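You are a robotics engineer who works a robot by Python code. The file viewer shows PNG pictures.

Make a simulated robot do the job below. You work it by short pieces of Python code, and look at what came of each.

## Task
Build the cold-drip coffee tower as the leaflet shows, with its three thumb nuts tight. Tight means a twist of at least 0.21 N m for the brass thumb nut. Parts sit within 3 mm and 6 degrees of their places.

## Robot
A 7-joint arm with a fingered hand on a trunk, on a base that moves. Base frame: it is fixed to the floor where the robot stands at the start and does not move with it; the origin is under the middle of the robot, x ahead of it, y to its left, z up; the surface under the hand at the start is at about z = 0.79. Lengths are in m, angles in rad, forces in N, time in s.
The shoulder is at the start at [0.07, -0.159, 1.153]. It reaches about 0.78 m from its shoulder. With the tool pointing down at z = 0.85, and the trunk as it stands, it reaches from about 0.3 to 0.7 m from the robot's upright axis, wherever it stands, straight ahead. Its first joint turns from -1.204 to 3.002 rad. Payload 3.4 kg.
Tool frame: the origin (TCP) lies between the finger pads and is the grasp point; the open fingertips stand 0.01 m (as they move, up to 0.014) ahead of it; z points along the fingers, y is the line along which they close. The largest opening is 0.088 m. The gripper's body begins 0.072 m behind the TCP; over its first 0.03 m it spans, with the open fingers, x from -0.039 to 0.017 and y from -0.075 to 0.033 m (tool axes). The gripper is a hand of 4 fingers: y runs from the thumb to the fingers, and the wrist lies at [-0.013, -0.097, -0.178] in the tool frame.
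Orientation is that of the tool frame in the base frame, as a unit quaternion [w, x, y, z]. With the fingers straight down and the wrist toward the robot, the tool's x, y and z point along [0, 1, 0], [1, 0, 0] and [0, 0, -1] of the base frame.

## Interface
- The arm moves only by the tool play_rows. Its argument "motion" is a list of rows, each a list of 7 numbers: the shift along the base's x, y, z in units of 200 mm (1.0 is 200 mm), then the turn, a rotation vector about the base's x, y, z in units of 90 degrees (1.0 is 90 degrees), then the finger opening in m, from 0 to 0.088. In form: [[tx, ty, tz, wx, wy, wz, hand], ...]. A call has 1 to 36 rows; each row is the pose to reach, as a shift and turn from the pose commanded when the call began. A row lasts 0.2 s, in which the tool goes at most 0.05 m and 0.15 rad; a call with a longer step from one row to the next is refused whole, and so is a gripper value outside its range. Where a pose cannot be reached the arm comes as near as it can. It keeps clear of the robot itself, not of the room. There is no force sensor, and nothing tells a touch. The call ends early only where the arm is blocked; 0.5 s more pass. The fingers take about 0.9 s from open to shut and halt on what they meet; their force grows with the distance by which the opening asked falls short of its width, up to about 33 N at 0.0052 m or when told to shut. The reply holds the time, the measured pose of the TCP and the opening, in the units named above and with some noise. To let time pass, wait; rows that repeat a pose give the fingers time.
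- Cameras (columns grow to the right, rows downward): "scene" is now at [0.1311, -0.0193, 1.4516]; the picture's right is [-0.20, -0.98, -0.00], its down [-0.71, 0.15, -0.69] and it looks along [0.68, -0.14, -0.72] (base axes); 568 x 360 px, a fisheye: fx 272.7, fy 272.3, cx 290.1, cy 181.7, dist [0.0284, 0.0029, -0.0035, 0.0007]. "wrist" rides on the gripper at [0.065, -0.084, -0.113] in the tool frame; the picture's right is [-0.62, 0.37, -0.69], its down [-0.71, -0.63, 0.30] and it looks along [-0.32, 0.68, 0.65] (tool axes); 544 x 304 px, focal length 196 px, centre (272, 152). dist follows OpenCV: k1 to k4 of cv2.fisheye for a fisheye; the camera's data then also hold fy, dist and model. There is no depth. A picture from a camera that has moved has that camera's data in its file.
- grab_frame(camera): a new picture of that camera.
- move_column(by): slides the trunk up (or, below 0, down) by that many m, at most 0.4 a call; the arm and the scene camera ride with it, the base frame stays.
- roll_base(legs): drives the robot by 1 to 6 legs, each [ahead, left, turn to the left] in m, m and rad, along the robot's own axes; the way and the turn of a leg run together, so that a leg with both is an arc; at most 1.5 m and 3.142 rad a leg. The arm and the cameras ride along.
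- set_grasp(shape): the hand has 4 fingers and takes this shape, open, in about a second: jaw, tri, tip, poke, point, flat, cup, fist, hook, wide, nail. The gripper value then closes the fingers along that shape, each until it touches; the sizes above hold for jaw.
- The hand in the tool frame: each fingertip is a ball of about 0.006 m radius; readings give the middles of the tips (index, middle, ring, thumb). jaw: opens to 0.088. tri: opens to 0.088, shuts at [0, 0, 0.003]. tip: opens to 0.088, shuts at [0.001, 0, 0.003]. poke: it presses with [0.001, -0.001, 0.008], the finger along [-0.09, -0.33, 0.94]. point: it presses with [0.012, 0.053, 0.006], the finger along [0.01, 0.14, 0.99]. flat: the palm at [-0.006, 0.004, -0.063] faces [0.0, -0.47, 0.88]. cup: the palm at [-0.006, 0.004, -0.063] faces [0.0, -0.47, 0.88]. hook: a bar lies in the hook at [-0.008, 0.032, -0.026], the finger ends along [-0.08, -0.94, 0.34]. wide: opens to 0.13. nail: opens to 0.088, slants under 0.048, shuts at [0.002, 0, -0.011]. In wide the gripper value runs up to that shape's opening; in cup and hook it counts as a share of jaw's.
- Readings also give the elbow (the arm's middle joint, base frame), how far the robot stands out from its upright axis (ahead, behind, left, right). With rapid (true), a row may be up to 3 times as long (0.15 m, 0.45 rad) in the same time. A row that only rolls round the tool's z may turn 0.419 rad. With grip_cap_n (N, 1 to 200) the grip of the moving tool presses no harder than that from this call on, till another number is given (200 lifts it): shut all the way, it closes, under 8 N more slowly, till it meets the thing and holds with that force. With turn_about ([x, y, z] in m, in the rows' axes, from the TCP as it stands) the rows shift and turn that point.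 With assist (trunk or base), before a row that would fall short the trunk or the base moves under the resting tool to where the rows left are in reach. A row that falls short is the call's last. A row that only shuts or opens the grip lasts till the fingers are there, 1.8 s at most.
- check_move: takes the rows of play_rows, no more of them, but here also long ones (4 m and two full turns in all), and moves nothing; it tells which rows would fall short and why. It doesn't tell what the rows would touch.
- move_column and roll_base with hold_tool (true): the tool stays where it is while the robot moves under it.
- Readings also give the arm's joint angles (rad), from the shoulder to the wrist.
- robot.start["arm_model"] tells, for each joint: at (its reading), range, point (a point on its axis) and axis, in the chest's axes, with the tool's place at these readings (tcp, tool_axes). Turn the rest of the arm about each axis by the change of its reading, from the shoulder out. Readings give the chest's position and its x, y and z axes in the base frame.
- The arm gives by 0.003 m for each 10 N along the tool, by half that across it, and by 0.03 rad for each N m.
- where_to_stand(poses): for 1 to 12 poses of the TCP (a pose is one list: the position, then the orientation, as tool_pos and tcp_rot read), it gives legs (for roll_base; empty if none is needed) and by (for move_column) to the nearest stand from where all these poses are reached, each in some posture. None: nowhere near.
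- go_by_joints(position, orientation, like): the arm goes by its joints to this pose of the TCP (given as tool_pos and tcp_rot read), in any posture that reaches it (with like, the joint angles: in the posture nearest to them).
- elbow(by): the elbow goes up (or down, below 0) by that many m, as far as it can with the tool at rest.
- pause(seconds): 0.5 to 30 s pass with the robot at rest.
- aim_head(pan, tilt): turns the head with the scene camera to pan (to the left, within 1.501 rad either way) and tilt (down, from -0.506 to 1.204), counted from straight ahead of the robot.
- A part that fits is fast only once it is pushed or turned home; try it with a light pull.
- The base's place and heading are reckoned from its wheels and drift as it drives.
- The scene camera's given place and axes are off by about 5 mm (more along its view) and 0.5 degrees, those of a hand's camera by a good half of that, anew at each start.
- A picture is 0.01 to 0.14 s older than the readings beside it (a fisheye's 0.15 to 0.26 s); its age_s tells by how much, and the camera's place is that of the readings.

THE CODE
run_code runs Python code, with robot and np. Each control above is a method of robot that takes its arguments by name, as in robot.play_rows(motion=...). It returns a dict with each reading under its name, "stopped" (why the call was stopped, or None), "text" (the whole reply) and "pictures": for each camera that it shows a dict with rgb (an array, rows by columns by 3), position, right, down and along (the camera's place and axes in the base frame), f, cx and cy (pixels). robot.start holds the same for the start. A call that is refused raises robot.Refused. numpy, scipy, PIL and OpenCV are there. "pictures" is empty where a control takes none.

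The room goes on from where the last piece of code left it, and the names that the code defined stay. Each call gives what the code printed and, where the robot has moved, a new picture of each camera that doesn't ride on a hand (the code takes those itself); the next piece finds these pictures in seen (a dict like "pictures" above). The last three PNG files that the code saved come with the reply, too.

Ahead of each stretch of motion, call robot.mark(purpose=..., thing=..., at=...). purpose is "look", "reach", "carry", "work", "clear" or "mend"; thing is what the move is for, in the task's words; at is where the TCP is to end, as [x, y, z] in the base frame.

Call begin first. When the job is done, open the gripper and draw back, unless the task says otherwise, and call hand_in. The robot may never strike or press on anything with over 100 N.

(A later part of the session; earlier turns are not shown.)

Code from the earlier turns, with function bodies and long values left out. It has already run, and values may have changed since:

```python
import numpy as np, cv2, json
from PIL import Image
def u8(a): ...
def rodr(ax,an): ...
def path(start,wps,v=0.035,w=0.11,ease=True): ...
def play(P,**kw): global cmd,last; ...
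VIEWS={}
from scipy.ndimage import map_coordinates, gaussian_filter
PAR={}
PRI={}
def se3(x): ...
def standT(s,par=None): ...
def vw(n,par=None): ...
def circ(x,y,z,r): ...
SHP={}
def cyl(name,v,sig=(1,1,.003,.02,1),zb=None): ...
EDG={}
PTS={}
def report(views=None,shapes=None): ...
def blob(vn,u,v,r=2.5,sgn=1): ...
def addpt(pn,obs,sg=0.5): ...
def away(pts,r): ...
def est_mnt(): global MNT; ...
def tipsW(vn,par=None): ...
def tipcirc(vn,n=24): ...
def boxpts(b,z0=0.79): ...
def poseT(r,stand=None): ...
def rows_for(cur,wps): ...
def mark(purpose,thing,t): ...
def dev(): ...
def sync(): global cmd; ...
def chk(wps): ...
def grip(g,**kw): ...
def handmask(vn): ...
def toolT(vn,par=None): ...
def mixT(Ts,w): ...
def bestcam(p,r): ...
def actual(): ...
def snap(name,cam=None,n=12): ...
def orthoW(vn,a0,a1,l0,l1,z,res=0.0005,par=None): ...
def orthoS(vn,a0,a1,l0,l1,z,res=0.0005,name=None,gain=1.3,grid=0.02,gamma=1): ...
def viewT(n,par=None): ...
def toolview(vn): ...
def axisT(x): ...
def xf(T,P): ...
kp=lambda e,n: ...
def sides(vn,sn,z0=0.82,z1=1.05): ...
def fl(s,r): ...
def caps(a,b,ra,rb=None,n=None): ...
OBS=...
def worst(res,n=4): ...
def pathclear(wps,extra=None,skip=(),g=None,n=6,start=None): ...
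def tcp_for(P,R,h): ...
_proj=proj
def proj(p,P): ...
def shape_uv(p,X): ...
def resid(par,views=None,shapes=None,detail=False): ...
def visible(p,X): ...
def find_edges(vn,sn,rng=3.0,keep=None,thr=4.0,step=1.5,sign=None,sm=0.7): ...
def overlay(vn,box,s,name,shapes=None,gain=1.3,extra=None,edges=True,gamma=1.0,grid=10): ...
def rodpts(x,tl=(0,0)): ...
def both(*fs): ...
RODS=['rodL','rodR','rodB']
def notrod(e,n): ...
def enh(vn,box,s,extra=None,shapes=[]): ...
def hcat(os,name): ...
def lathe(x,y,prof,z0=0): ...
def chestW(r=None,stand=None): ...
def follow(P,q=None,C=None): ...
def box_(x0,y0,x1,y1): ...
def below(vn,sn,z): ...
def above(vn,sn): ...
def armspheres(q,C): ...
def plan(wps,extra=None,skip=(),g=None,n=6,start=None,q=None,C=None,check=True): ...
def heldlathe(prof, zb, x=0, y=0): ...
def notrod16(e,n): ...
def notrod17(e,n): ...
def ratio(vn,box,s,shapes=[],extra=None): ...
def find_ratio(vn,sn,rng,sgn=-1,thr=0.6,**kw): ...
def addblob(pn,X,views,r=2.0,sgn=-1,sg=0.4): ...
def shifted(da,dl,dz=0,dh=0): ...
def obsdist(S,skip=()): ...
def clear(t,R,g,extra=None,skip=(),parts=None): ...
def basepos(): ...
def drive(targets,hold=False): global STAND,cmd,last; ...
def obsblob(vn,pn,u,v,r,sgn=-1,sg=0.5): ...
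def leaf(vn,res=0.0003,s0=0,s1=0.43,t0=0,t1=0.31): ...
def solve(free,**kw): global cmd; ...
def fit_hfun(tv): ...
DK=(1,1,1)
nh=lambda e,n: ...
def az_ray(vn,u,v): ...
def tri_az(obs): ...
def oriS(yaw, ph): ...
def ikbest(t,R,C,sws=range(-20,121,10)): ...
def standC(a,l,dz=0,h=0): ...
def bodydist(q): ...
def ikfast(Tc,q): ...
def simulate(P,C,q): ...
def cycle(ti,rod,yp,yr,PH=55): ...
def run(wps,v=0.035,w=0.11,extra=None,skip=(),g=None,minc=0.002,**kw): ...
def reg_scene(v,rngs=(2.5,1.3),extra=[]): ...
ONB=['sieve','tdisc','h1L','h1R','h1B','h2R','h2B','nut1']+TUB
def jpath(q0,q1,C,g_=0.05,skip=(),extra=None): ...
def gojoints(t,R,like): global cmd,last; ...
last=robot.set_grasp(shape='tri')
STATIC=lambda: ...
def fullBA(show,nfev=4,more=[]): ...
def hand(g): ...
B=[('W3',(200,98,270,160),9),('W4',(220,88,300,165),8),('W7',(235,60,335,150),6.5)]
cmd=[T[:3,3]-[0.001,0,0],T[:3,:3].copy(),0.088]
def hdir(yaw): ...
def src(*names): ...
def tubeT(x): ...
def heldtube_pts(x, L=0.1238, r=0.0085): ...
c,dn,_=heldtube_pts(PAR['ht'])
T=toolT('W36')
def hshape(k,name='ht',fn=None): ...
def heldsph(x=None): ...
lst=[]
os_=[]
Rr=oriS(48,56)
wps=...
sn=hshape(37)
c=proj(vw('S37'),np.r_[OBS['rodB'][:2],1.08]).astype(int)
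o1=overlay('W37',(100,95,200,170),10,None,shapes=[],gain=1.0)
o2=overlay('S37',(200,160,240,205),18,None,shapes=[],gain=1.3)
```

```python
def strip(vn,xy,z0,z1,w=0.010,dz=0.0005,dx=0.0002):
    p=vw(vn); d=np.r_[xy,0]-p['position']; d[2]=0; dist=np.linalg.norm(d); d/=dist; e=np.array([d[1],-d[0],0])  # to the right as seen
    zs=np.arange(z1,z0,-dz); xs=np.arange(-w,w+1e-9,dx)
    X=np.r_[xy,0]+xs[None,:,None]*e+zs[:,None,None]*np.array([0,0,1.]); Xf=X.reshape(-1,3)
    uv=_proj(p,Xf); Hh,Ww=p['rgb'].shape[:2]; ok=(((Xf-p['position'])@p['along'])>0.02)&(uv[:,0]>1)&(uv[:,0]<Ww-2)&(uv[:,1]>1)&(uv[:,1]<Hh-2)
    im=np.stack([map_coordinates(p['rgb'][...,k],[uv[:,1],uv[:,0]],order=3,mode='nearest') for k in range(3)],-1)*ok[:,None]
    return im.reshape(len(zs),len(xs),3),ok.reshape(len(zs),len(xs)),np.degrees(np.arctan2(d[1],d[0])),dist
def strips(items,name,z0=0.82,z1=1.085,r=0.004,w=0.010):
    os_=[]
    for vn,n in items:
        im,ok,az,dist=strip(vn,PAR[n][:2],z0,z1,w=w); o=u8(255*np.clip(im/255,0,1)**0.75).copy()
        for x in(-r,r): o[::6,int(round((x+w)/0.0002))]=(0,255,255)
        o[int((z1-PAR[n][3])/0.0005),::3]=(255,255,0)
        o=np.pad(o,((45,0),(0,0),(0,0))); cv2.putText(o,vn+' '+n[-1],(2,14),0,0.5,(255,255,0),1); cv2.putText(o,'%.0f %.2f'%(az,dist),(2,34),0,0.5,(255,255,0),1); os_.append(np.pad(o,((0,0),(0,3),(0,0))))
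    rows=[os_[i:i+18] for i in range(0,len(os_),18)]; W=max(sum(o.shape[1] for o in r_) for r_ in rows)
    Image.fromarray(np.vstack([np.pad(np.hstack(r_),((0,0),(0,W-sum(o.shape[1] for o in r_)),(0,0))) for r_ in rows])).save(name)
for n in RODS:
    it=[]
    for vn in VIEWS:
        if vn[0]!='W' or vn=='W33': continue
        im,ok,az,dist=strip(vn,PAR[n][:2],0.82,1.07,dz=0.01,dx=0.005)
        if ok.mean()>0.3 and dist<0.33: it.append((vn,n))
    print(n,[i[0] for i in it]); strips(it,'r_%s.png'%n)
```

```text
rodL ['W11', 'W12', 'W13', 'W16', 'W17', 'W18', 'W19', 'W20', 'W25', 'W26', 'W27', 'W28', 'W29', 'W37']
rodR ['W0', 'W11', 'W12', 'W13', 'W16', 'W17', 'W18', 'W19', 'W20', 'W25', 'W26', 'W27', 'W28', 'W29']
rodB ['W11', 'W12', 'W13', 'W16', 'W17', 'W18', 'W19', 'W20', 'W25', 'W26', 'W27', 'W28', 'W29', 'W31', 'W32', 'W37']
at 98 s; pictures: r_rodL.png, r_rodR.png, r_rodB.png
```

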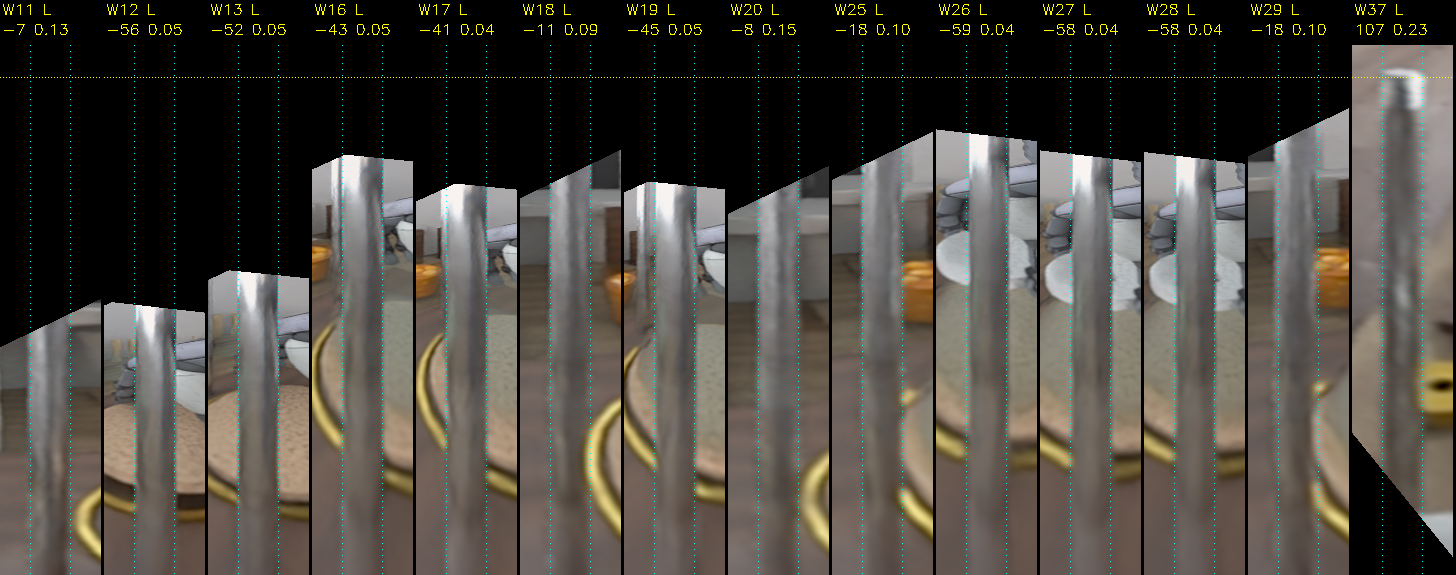

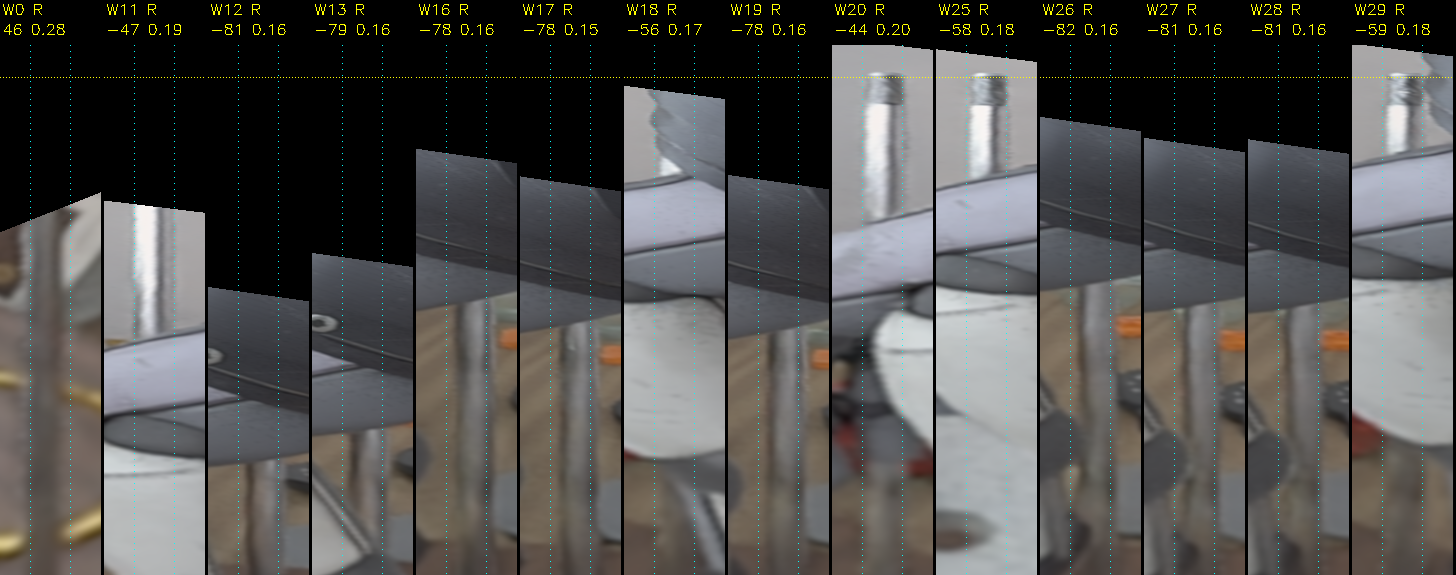

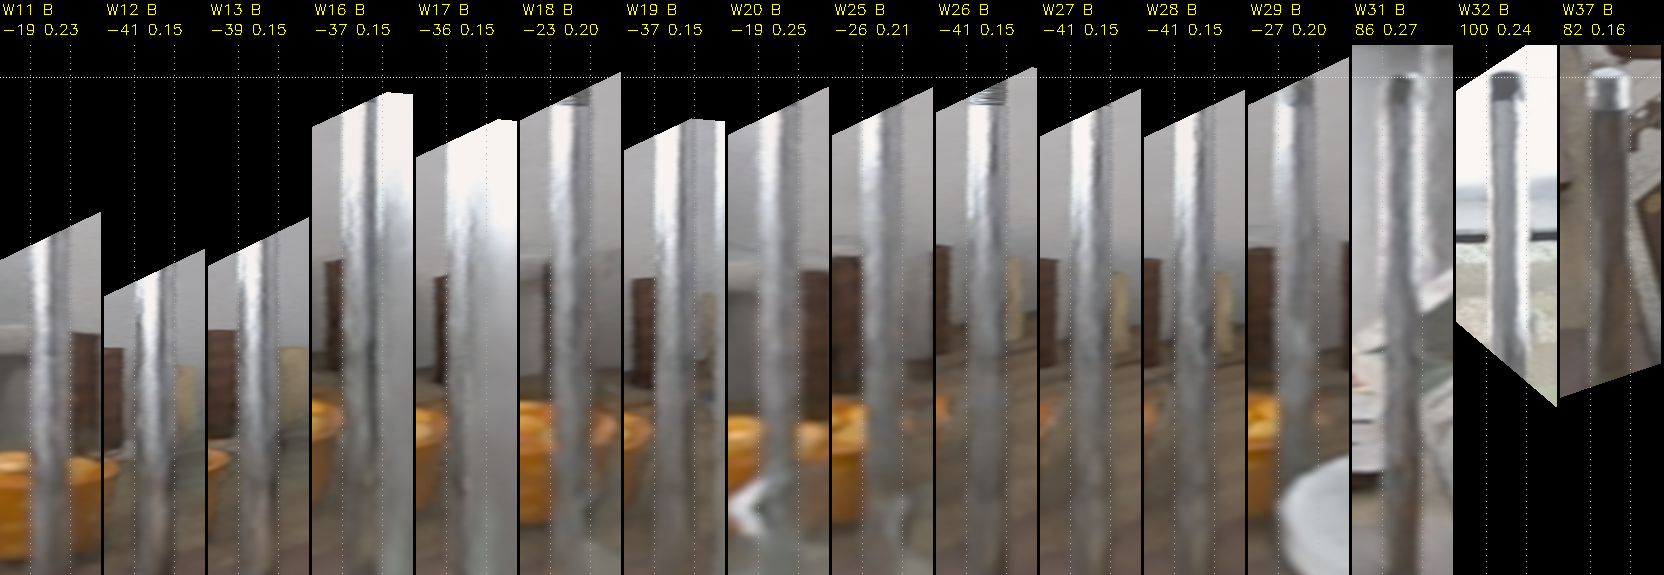

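```python
for n in RODS: PAR[n][3]=1.070
PAR['rodR'][1]=-0.1523
def regS(v,rods=RODS,show=True):
    for rng in (2,1.2):
        if 'sieve' in ONB: find_edges(v,'sieve',rng,sign=(1,0.7,0.3))
        for n in ('tube0','tube1','tube2'):
            if n in ONB: find_edges(v,n,rng*0.8,sign=DK,thr=6)
        for pn_ in ONB:
            if pn_ in PAR and pn_ not in SHP:
                u=proj(vw(v),PAR[pn_]); PTS[v,pn_]=(blob(v,*u,1.8,-1),0.5)
        solve(['n_'+v],views=[v],show=False)
    if show: report(views=[v]); print(PAR['n_'+v].round(4))
print(ONB); regS('S37')
def prof(vn,xy,z0,z1,w=0.016):
    im,ok,az,d=strip(vn,xy,z0,z1,w=w); return np.arange(-w,w+1e-9,0.0002),im.mean(0)
import matplotlib; matplotlib.use('Agg'); import matplotlib.pyplot as plt
c,dn,_=heldtube_pts(PAR['ht']); T=toolT('W37'); B=xf(T,c+dn*PAR['ht'][2]); print('foot',B,T[:3,:3]@dn)
fig,ax=plt.subplots(2,4,figsize=(19,9)); ax=ax.ravel()
for a_,(vn,xy,z0,z1,r) in zip(ax,[('S37',PAR['rodB'][:2],1.03,1.05,.004),('S37',PAR['rodB'][:2],1.057,1.066,.004),('S37',PAR['rodB'][:2],0.97,1.0,.004),('S37',B[:2],B[2]+0.003,B[2]+0.02,.0085),('S37',PAR['rodR'][:2],1.03,1.05,.004),('S37',PAR['rodL'][:2],1.03,1.05,.004),('W37',PAR['rodB'][:2],1.03,1.05,.004),('W37',PAR['rodB'][:2],1.057,1.066,.004)]):
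    x,p_=prof(vn,xy,z0,z1)
    for k,cn in enumerate('rgb'): a_.plot(x*1000,p_[:,k],cn)
    a_.axvline(-r*1000,c='k');a_.axvline(r*1000,c='k'); a_.grid(); a_.set_title('%s %s %.3f'%(vn,np.round(xy,3),z0))
plt.tight_layout(); plt.savefig('w.png',dpi=100); plt.close()
```

```text
['sieve', 'tdisc', 'h1L', 'h1R', 'h1B', 'h2R', 'h2B', 'nut1', 'tube0', 'tube1', 'tube3', 'tube4', 'tube5']
('S37', 'sieve') 43 mean -0.01 mad 0.11; ('S37', 'tube0') 41 mean -0.02 mad 0.15; ('S37', 'tube1') 46 mean -0.15 mad 0.17; ('S37', 'h1L') 2 [-0.3 -0.1]; ('S37', 'h1R') 2 [0.1 0.1]; ('S37', 'h1B') 2 [-0.1  0.3]; ('S37', 'h2R') 2 [-0.1  0.2]; ('S37', 'h2B') 2 [0.  0.2]; ('S37', 'nut1') 2 [0.6 0.1]; 
[-0.0003  0.     -0.0001 -0.0003 -0.0022  0.0006]
Traceback (most recent call last):
  File "code92", line 16, in <module>
    import matplotlib; matplotlib.use('Agg'); import matplotlib.pyplot as plt
    ^^^^^^^^^^^^^^^^^
ModuleNotFoundError: No module named 'matplotlib'
at 98 s; pictures: none, as the robot has not moved
```

```python
def profplot(items,name):
    os_=[]
    for vn,xy,z0,z1,r in items:
        x,p_=prof(vn,xy,z0,z1); o=np.full((400,483,3),255,np.uint8); lo,hi=p_.min()-5,p_.max()+5
        for xx in range(-16,17,1): cv2.line(o,(int(241+xx*15),0),(int(241+xx*15),400),(235,235,235) if xx%5 else (190,190,190),1)
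        for s in(-1,1): cv2.line(o,(int(241+s*r*15000),0),(int(241+s*r*15000),400),(0,0,0),1)
        for k,cn in enumerate([(255,0,0),(0,160,0),(0,0,255)]): cv2.polylines(o,[np.c_[241+x*15000,400-(p_[:,k]-lo)/(hi-lo)*380].astype(np.int32)],False,cn,1,cv2.LINE_AA)
        cv2.putText(o,'%s %s %.3f [%d %d]'%(vn,np.round(xy,3),z0,lo,hi),(5,15),0,0.5,(0,0,0),1); os_.append(np.pad(o,((0,4),(0,4),(0,0))))
    while len(os_)%4: os_.append(os_[0]*0)
    Image.fromarray(np.vstack([np.hstack(os_[i:i+4]) for i in range(0,len(os_),4)])).save(name)
c,dn,_=heldtube_pts(PAR['ht']); T=toolT('W37'); B=xf(T,c+dn*PAR['ht'][2]); print('foot',B,T[:3,:3]@dn)
profplot([('S37',PAR['rodB'][:2],1.03,1.05,.004),('S37',PAR['rodB'][:2],1.057,1.066,.004),('S37',PAR['rodB'][:2],0.97,1.0,.004),('S37',B[:2],B[2]+0.003,B[2]+0.02,.0085),('S37',PAR['rodR'][:2],1.03,1.05,.004),('S37',PAR['rodL'][:2],1.03,1.05,.004),('W37',PAR['rodB'][:2],1.03,1.05,.004),('W37',PAR['rodB'][:2],1.057,1.066,.004)],'w.png')
```

```text
foot [ 0.66710328 -0.08978797  1.08174456] [ 0.07437628  0.02106667 -0.99700771]
at 98 s; pictures: w.png
```

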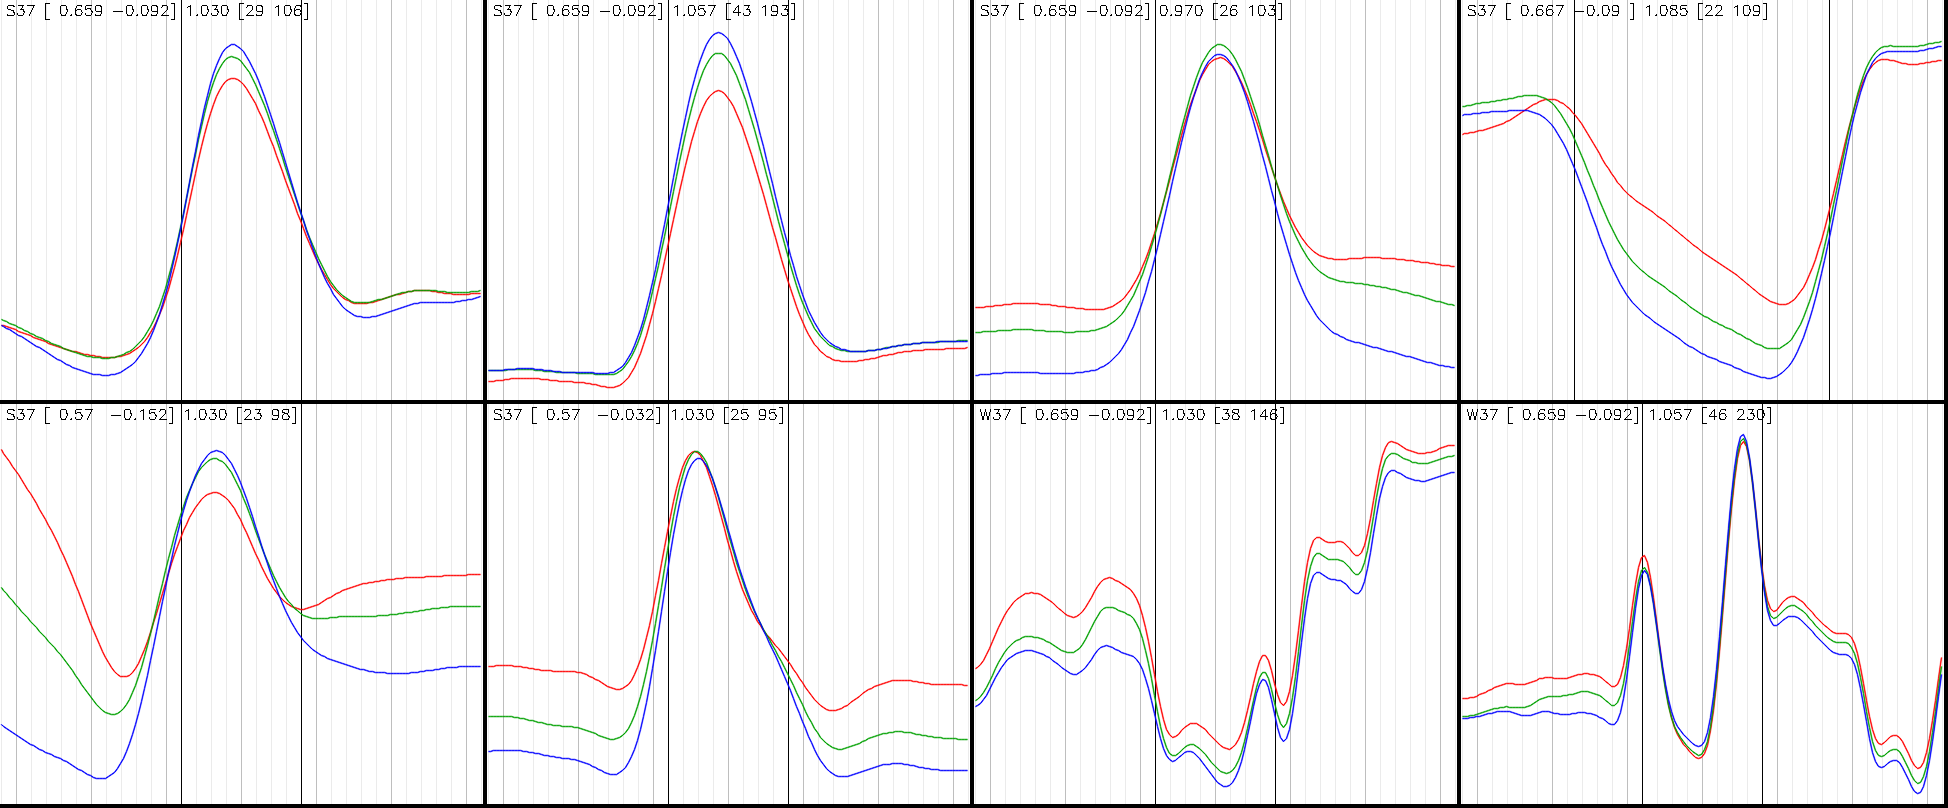

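```python
def tube_target(xy,zfoot,Rref=None):
    c,dn,_=heldtube_pts(PAR['ht']); Rref=cmd[1] if Rref is None else Rref; d=Rref@dn; ax=np.cross(d,[0,0,-1.]); s=np.linalg.norm(ax)
    R=rodr(ax/s,np.arcsin(s))@Rref; return np.r_[xy,zfoot]-R@(c+dn*PAR['ht'][2]),R
def meas_tube(k,rod,sgn=DK,umax=243,show=True):
    wn,sn_='W%d'%k,'S%d'%k; snap(wn); snap(sn_); tv=toolview(wn); hs=hshape(k)
    for q in list(EDG):
        if q[1].startswith('ht'): del EDG[q]
    PRI['ht'][0][:]=PAR['ht']; PRI['ht'][1][:]=[.001,.0007,.001,.3,.1]
    for rng in (5,2.5,1.3):
        find_edges(tv,'ht',rng,sign=sgn,thr=6,keep=lambda e,n:e[:,0]<umax); solve(['ht'],views=[tv],show=False)
    regS(sn_,show=False); report(views=[tv])
    c,dn,_=heldtube_pts(PAR['ht']); T=toolT(wn); B=xf(T,c+dn*PAR['ht'][2]); print('ht',PAR['ht'][:3].round(4),np.degrees(PAR['ht'][3:]).round(2),'foot-rod mm',((B-np.r_[PAR[rod][:2],PAR[rod][3]])*1000).round(2),'dir',(T[:3,:3]@dn).round(3),last['fingertips'])
    xy=PAR[rod][:2]
    profplot([(sn_,xy,1.03,1.05,.004),(sn_,B[:2],B[2]+0.003,B[2]+0.02,.0085),(wn,xy,1.03,1.05,.004),(wn,B[:2],B[2]+0.003,B[2]+0.02,.0085)],'p.png')
    u=proj(vw(wn),B).astype(int); s=proj(vw(sn_),B).astype(int)
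    hcat([overlay(wn,(u[0]-50,u[1]-38,u[0]+50,u[1]+37),10,None,shapes=[hs,rod],gain=1.2,edges=False),overlay(sn_,(s[0]-20,s[1]-22,s[0]+20,s[1]+20),18,None,shapes=[hs,rod],gain=1.3)],'w.png')
    return B
t,R=tube_target(PAR['rodB'][:2],1.0745); print(t,t-cmd[0])
play(path(cmd,[(t,R,0.0)],0.01,0.05),grip_cap_n=4); dev()
B=meas_tube(38,'rodB')
```

```text
[ 0.65945258 -0.0924302   1.18094306] [ 0.00045258 -0.0002302  -0.00605694]
t 99.4 pos [ 0.659  -0.0938  1.1808] err mm [-0.5 -1.3 -0.1] mrad [ 3. -1.  3.] open 0.0115 stopped None
  actual [ 0.6595 -0.0927  1.1811] dev mm [ 0.  -0.3  0.2] mrad [ 1.4 -2.   2.9]
('T38', 'ht') 139 mean -0.11 mad 0.35; 
ht [0.0004 0.0008 0.1066] [51.49 -2.37] foot-rod mm [1.56 1.9  4.52] dir [ 0.013  0.015 -1.   ] [[0.0067, 0.0116, 0.0024], [-0.0077, 0.0108, 0.0023], [-0.0217, -0.0045, -0.0544], [-0.0011, -0.0136, 0.0031]]
at 99 s; pictures: scene, p.png, w.png
```

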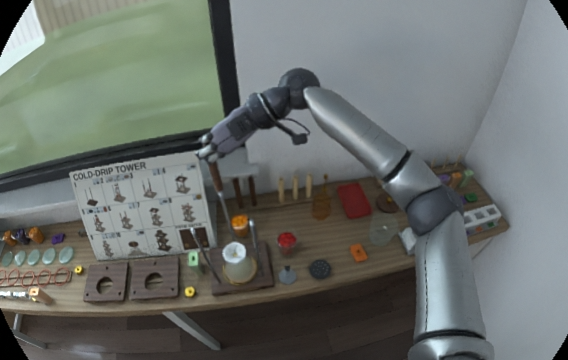

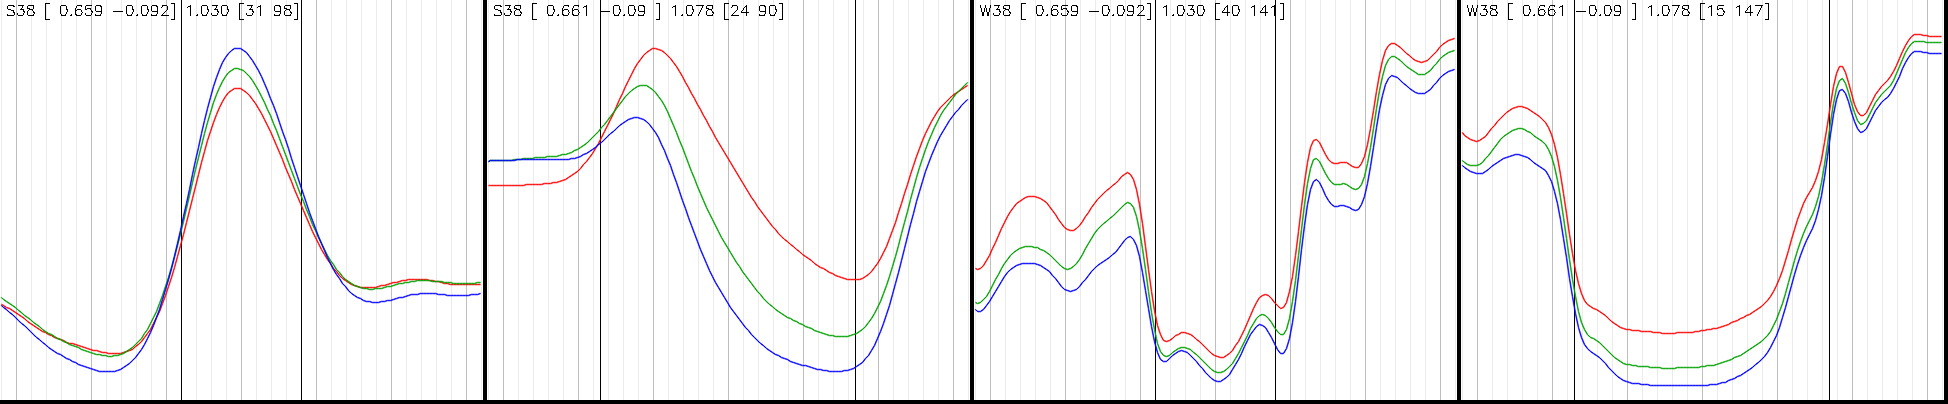

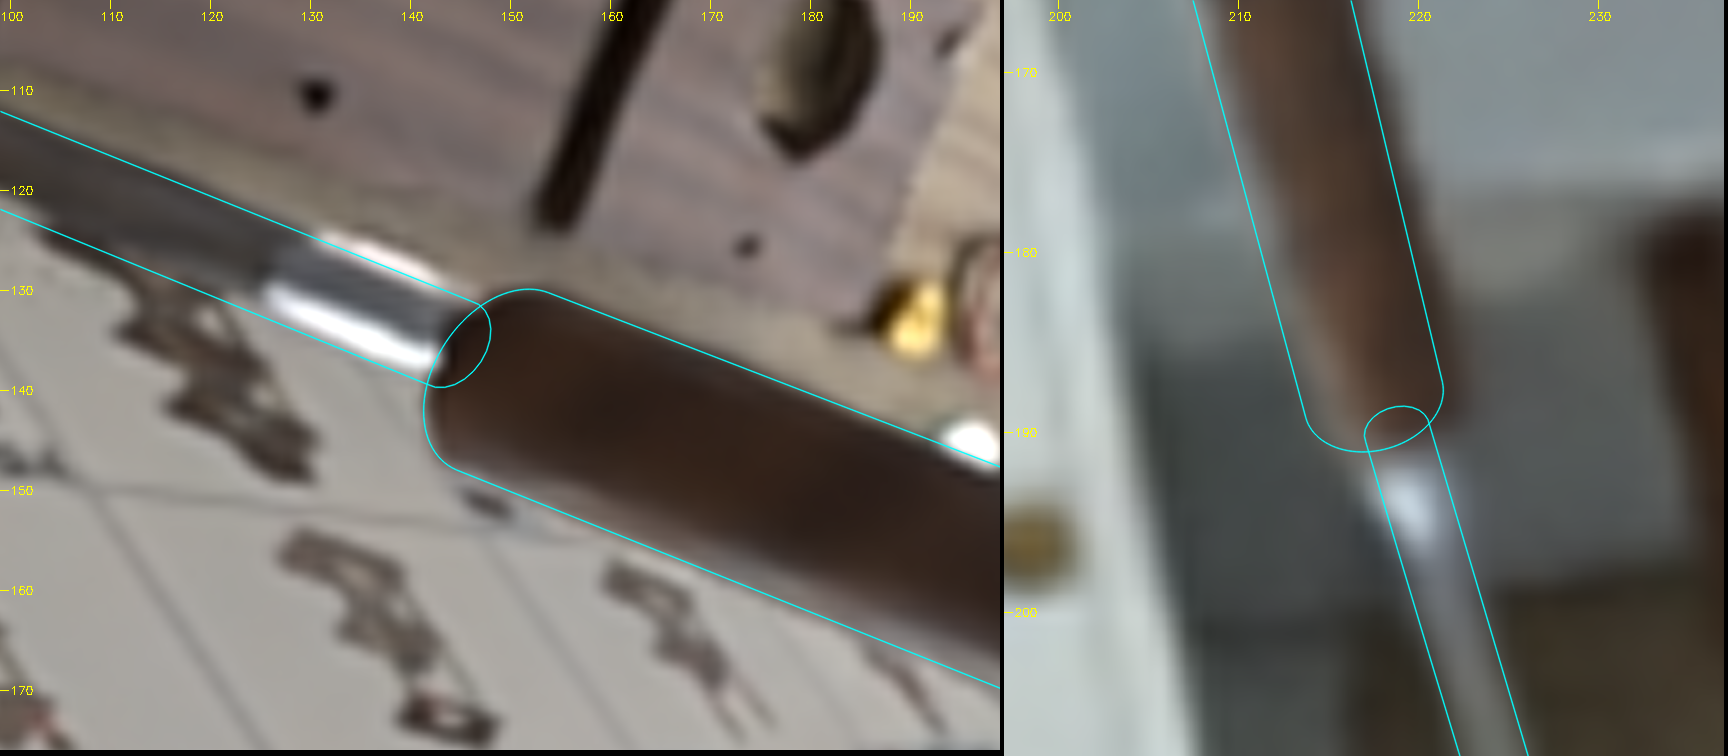

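```python
t0=cmd[0].copy(); d=np.array([-0.0016,0.0004,0])
play([(t0+d+[0,0,-0.0015],cmd[1],0.0),(t0+d+[0,0,-0.004],cmd[1],0.0),(t0+d+[0,0,-0.007],cmd[1],0.0),(t0+d+[0,0,-0.011],cmd[1],0.0)]); dev()
B=meas_tube(39,'rodB')
```

```text
t 100.6 pos [ 0.6569 -0.0929  1.1711] err mm [-0.9 -0.8  1.2] mrad [ 2. -5.  2.] open 0.011 stopped None
  actual [ 0.6585 -0.0916  1.1709] dev mm [0.7 0.4 1. ] mrad [ 1.  -3.8  1.2]
('T39', 'ht') 143 mean 0.06 mad 0.21; 
ht [0.0006 0.0009 0.1066] [53.56 -2.62] foot-rod mm [-1.37 -0.04 -5.7 ] dir [-0.006 -0.015 -1.   ] [[0.0067, 0.0116, 0.0024], [-0.0078, 0.0121, 0.0035], [-0.0212, -0.0054, -0.0533], [0.0005, -0.0129, 0.0031]]
at 101 s; pictures: scene, p.png, w.png
```

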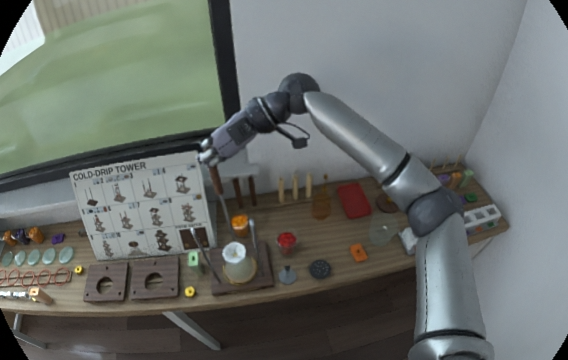

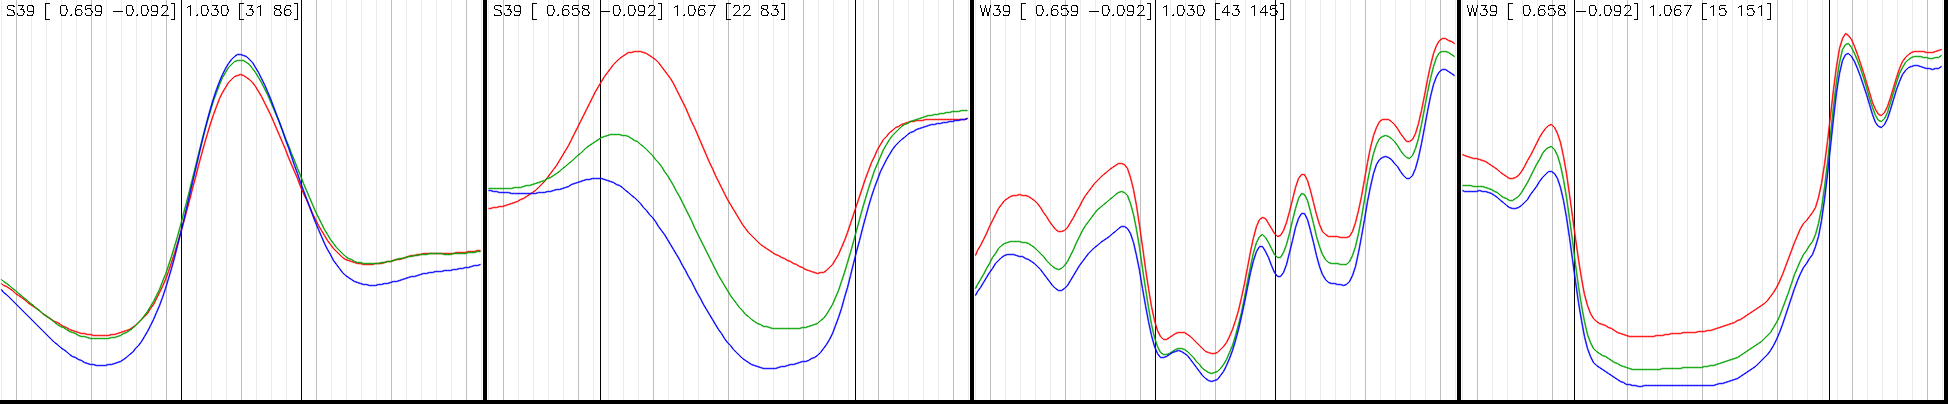

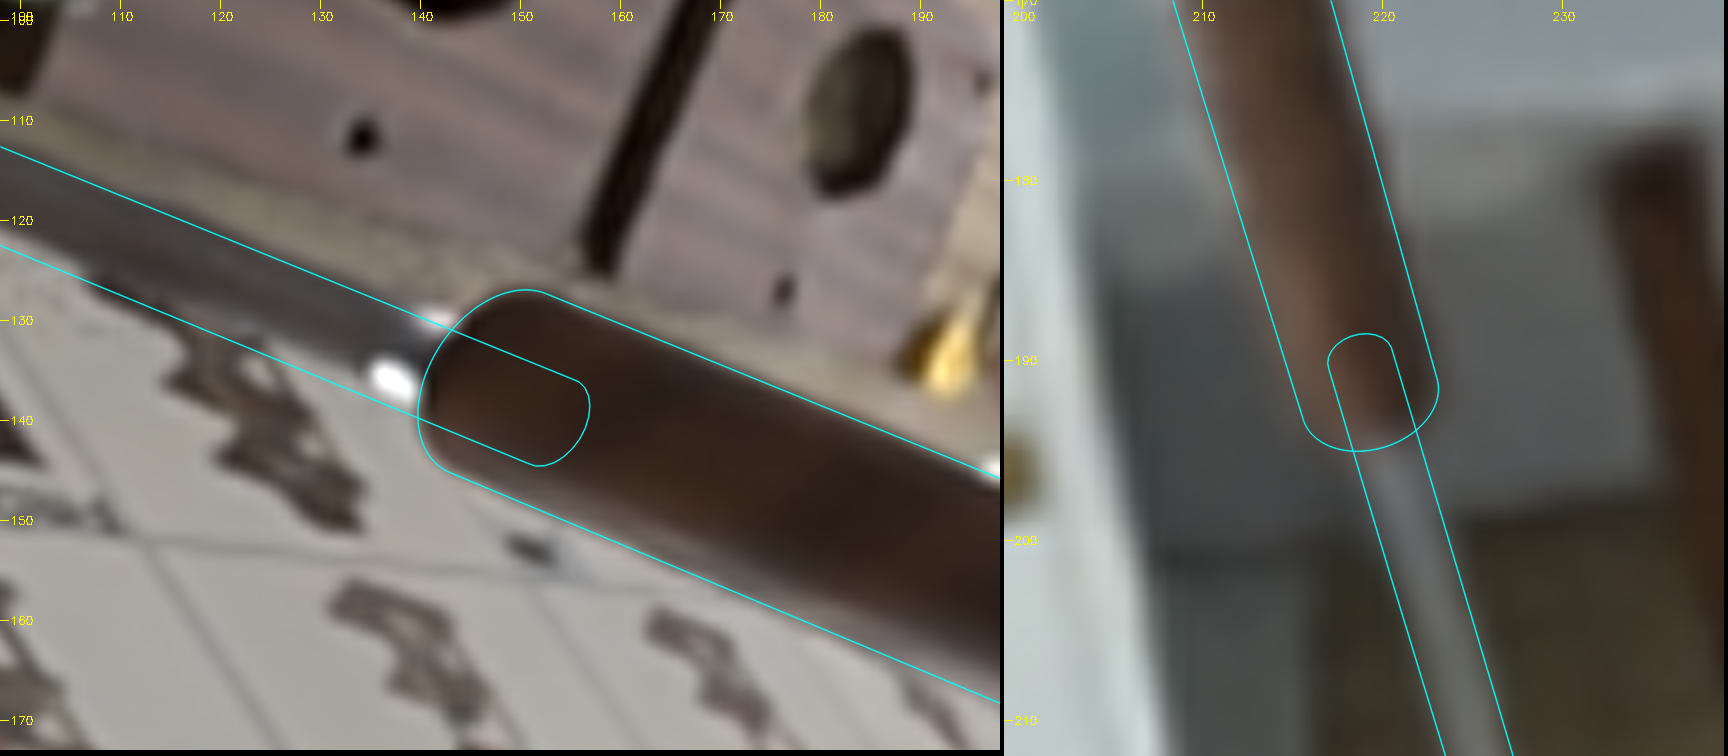

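```python
tS=np.array([cmd[0][0]+0.0005,cmd[0][1]-0.0003,0.923]); RS=cmd[1].copy(); print(tS)
plan([(tS,RS,0.0)],skip=('rodB',),g=0.028)
run([(tS,RS,0.0)],v=0.03,skip=('rodB',),g=0.014)
snap('W40'); snap('S40'); regS('S40')
cyl('sp',[*PAR['rodB'][:2],0.8165,0.9403,0.0085])
s=proj(vw('S40'),np.r_[PAR['rodB'][:2],0.92]).astype(int)
hcat([overlay('W40',(60,0,420,304),3,None,shapes=['sp']+RODS,gain=1.4),overlay('S40',(s[0]-55,s[1]-55,s[0]+55,s[1]+60),8,None,shapes=RODS,gain=1.3)],'w.png')
```

```text
[ 0.65835258 -0.0923302   0.923     ]
[('fing/car', 11.4), ('palm/rodR', 29.4), ('fing/rodR', 39.4), ('thumb/car', 41.0), ('thumb/rodR', 43.3), ('palm/car', 43.3)] | margin [1.54 0.91 0.53 1.07 1.84 0.84 0.56] | q [ 1.    0.51  1.96  1.26 -1.02 -0.99 -2.44] sw 111 | every row is in reach
[('fing/car', 12.8), ('palm/rodR', 29.4), ('thumb/car', 36.4), ('fing/rodR', 39.4), ('thumb/rodR', 43.3), ('palm/car', 43.3)] | margin [1.54 0.91 0.53 1.07 1.84 0.84 0.56] | q [ 1.    0.51  1.96  1.26 -1.02 -0.99 -2.44] sw 111 | 
t 103.0 pos [ 0.6564 -0.0929  0.9239] err mm [-1.9 -0.6  0.9] mrad [ 3. -4.  3.] open 0.0122 stopped None
  actual [ 0.6573 -0.0917  0.9233] dev mm [-1.1  0.6  0.3] mrad [ 2.2 -3.   2.6]
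('S40', 'sieve') 44 mean 0.05 mad 0.15; ('S40', 'tube0') 43 mean 0.01 mad 0.13; ('S40', 'tube1') 37 mean -0.05 mad 0.17; ('S40', 'h1L') 2 [-0.1 -0.1]; ('S40', 'h1R') 2 [-0.2  0.3]; ('S40', 'h1B') 2 [0.  0.3]; ('S40', 'h2R') 2 [-0.1  0.2]; ('S40', 'h2B') 2 [-0.3  0.5]; ('S40', 'nut1') 2 [0.6 0.3]; 
[-0.0003  0.0001 -0.0001 -0.0004 -0.0015  0.0005]
at 103 s; pictures: scene, w.png
```

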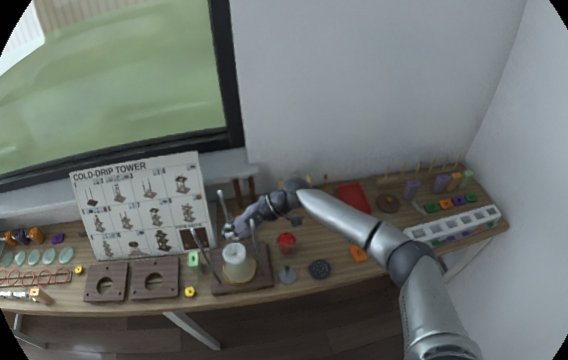

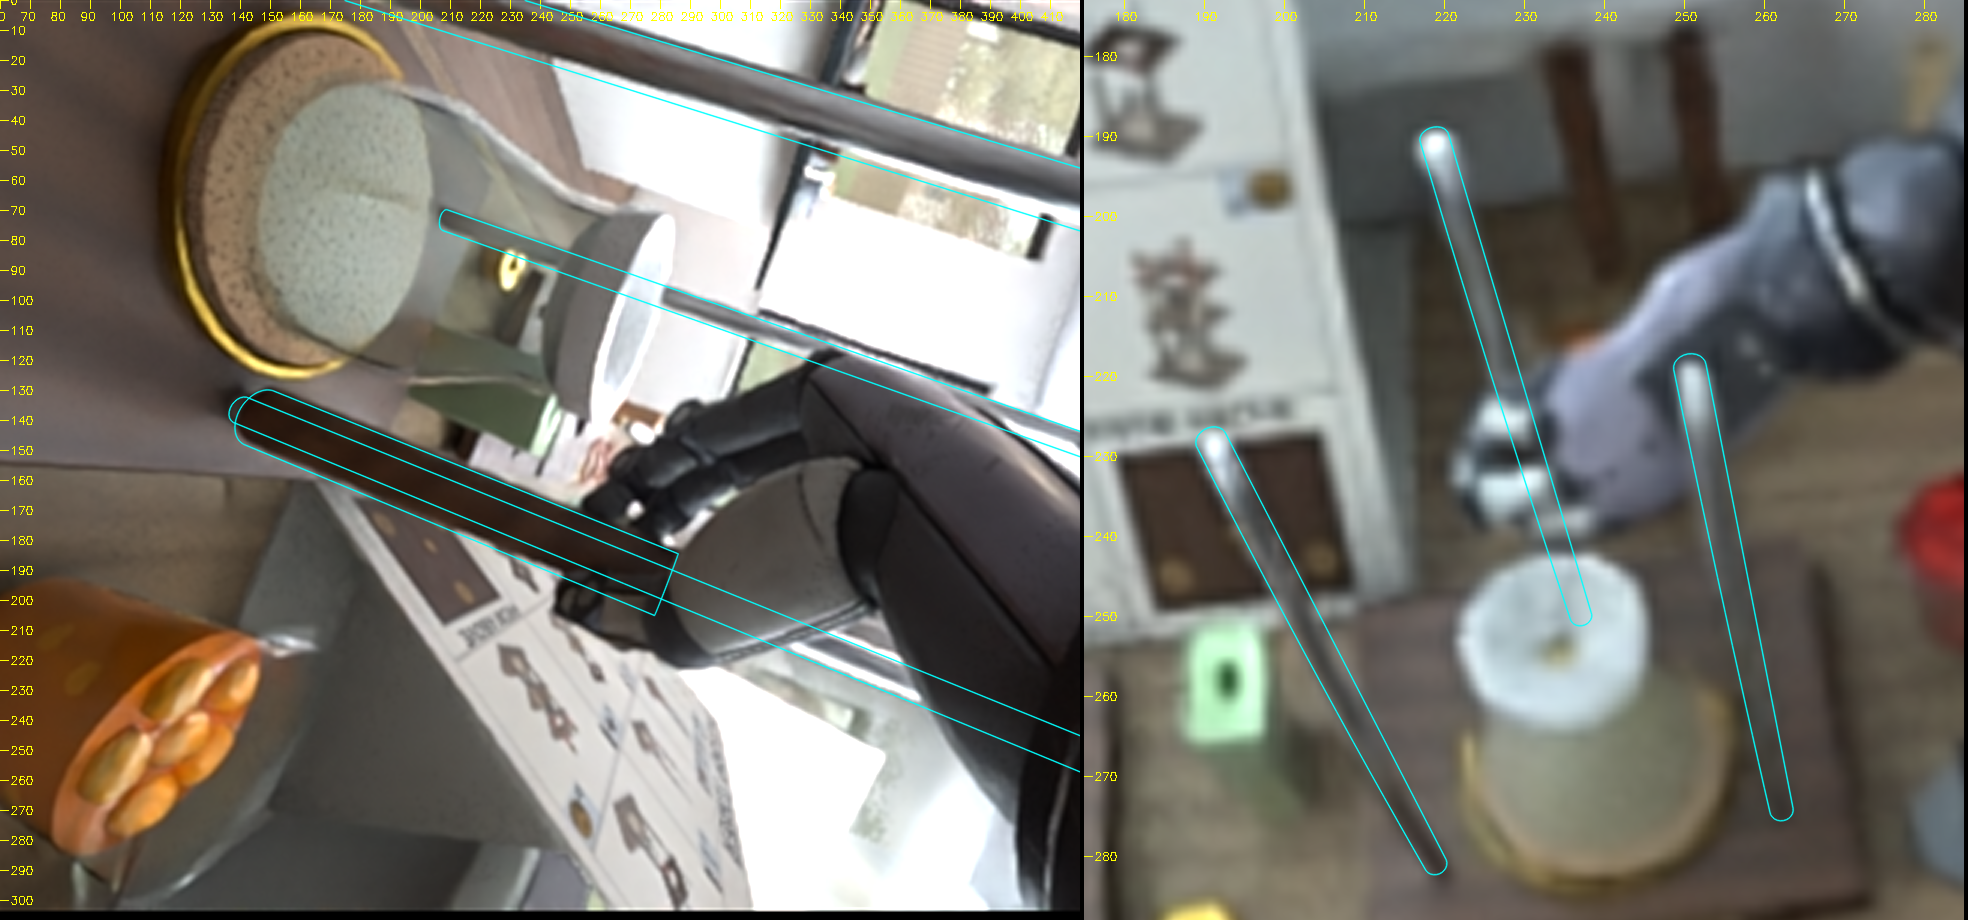

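```python
OBS['spB']=(*PAR['rodB'][:2],0.0085,0.937)
def pickpose(ti,yaw,PH=65,z=None,f=0.0015):
    n='tube%d'%ti; R=oriS(yaw,PH); z=PAR[n][3]-0.0165 if z is None else z
    return np.r_[PAR[n][:2],z]-f*hdir(yaw),R
Pg,Rp=pickpose(1,10); print(Pg,PAR['tube1'],PAR['tube0'])
wps=[(tS-0.028*hdir(48)+[0,0,0.012],RS,0.032),(np.array([0.66,-0.155,0.945]),oriS(32,57),0.032),(np.array([0.745,-0.18,0.93]),oriS(14,63),0.032),(Pg-0.022*hdir(10)+[0,0,0.003],Rp,0.032)]
plan(wps,start=[cmd[0],cmd[1],0.032],n=8); print(chk(wps))
```

```text
[ 0.83038172 -0.16341424  0.90430901] [ 0.83185894 -0.16315377  0.79672223  0.92080901  0.0085197 ] [ 0.83159728 -0.11740271  0.79686369  0.92043872  0.00861287]
[('fing/rodB', 3.4), ('palm/rodR', 4.8), ('thumb/spB', 5.3), ('fing/rodR', 7.3), ('fing/spB', 8.8), ('thumb/rodB', 9.8), ('fing/car', 10.4), ('fing/tube1', 14.1)] | margin [1.98 0.78 0.43 0.9  1.65 1.02 0.49] | q [ 0.92  0.38  2.14  0.93 -1.12 -0.48 -2.51] sw 121 | 
every row is in reach
at 103 s; pictures: scene
```

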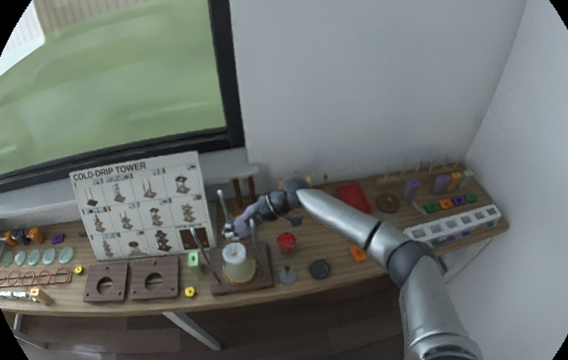

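```python
def pathclear(start,wps,skip=(),extra=None,g=None,show=True):
    P=path(start,wps,0.006,0.04,ease=False); out=[]
    for t,R,gg in P:
        r=clear(t,R,gg if g is None else g,extra,skip); k=min(r,key=r.get); out.append((t,k,r[k]))
    if show: print([('%s/%s'%k,round(v*1000)) for t,k,v in out[::max(1,len(out)//22)]])
    return out
st=[cmd[0],cmd[1],0.032]
for w1,w2,y2,w3,y3 in [((0.024,0.012),(0.675,-0.15,0.945),44,(0.75,-0.185,0.935),22),((0.026,0.012),(0.68,-0.155,0.945),46,(0.755,-0.18,0.93),24)]:
    wps=[(tS-w1[0]*hdir(48)+[0,0,w1[1]],RS,0.032),(np.array(w2),oriS(y2,55),0.032),(np.array(w3),oriS(y3,61),0.032),(Pg-0.022*hdir(10)+[0,0,0.003],Rp,0.032)]
    pathclear(st,wps)
```

```text
[('fing/rodB', 4), ('thumb/spB', 6), ('thumb/spB', 8), ('palm/rodR', 11), ('palm/rodR', 9), ('palm/rodR', 9), ('palm/rodR', 11), ('fing/spB', 13), ('fing/spB', 13), ('fing/spB', 14), ('fing/spB', 16), ('fing/spB', 19), ('fing/spB', 22), ('fing/spB', 26), ('fing/spB', 30), ('fing/spB', 34), ('fing/spB', 38), ('fing/rodB', 41), ('fing/rodB', 43), ('fing/rodB', 46), ('fing/spB', 49), ('fing/spB', 51), ('fing/spB', 53), ('fing/spB', 56), ('fing/spB', 59), ('fing/spB', 62), ('fing/orange', 64), ('fing/orange', 63), ('fing/orange', 62), ('fing/orange', 60), ('fing/tube1', 56), ('fing/tube1', 50), ('fing/tube1', 44), ('fing/tube1', 38), ('fing/tube1', 32), ('fing/tube1', 27), ('fing/tube1', 23), ('fing/tube1', 19), ('fing/tube1', 16), ('fing/tube1', 14)]
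[('fing/rodB', 4), ('thumb/spB', 6), ('thumb/spB', 8), ('palm/rodR', 10), ('palm/rodR', 8), ('palm/rodR', 7), ('palm/rodR', 9), ('palm/rodR', 12), ('fing/spB', 15), ('fing/spB', 16), ('fing/spB', 18), ('fing/spB', 21), ('fing/spB', 24), ('fing/spB', 27), ('fing/spB', 31), ('fing/spB', 34), ('fing/spB', 38), ('fing/spB', 42), ('fing/rodB', 44), ('fing/rodB', 46), ('fing/rodB', 49), ('fing/spB', 51), ('fing/spB', 52), ('fing/spB', 54), ('fing/spB', 57), ('fing/spB', 60), ('fing/orange', 59), ('fing/orange', 58), ('fing/orange', 56), ('fing/orange', 55), ('thumb/tube1', 51), ('thumb/tube1', 46), ('thumb/tube1', 41), ('fing/tube1', 36), ('fing/tube1', 30), ('fing/tube1', 25), ('fing/tube1', 21), ('fing/tube1', 17), ('fing/tube1', 14)]
at 103 s; pictures: none, as the robot has not moved
```

```python
mark('clear','dark spacer',tS-0.021*hdir(48)+[0,0,0.01]); grip(0.032)
wps=[(tS-0.021*hdir(48)+[0,0,0.01],RS,0.032),(np.array((0.675,-0.15,0.945)),oriS(45,55),0.032),(np.array((0.75,-0.185,0.935)),oriS(22,61),0.032),(Pg-0.022*hdir(10)+[0,0,0.003],Rp,0.032)]
mark('reach','dark spacer',Pg); run(wps,v=0.03)
def regW(vn,names,umax=235,show=True):
    for rng in (2.5,1.3):
        for n in names: find_edges(vn,n,rng,sign=DK,thr=6,keep=lambda e,n:e[:,0]<umax)
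        solve(['n_'+vn],views=[vn],show=False)
    if show: report(views=[vn]); print((PAR['n_'+vn]*1000).round(1),'tool-cmd',((toolT(vn)[:3,3]-cmd[0])*1000).round(1))
snap('W41'); regW('W41',['tube0','tube1'])
PAR['sp'][2:4]=[0.813,0.9368]
overlay('W41',(0,0,544,304),3,'w.png',shapes=['tube0','tube1','sp','rodB'],extra=tipcirc('W41'));
```

```text
t 104.3 pos [ 0.6565 -0.0925  0.9239] err mm [-1.9 -0.2  0.9] mrad [ 1. -4.  1.] open 0.0309 stopped None
[('fing/rodB', 3.4), ('thumb/spB', 5.2), ('fing/spB', 8.9), ('thumb/rodB', 9.7), ('fing/car', 10.5), ('palm/rodR', 11.7)] | margin [1.98 0.79 0.46 0.9  1.78 0.99 0.48] | q [ 0.93  0.39  2.11  0.93 -1.08 -0.47 -2.52] sw 119 | 
t 106.9 pos [ 0.8074 -0.1681  0.9084] err mm [-1.4 -0.9  1.1] mrad [ 0. -0.  1.] open 0.0311 stopped None
  actual [ 0.8081 -0.1669  0.9075] dev mm [-0.6  0.3  0.2] mrad [0.  0.9 0.9]
('W41', 'tube0') 94 mean -0.06 mad 0.08; ('W41', 'tube1') 156 mean 0.19 mad 0.19; 
[-0.2 -0.4 -0.2  1.  -0.4  0.4] tool-cmd [-0.9  0.4 -0.3]
at 107 s; pictures: scene, w.png
```

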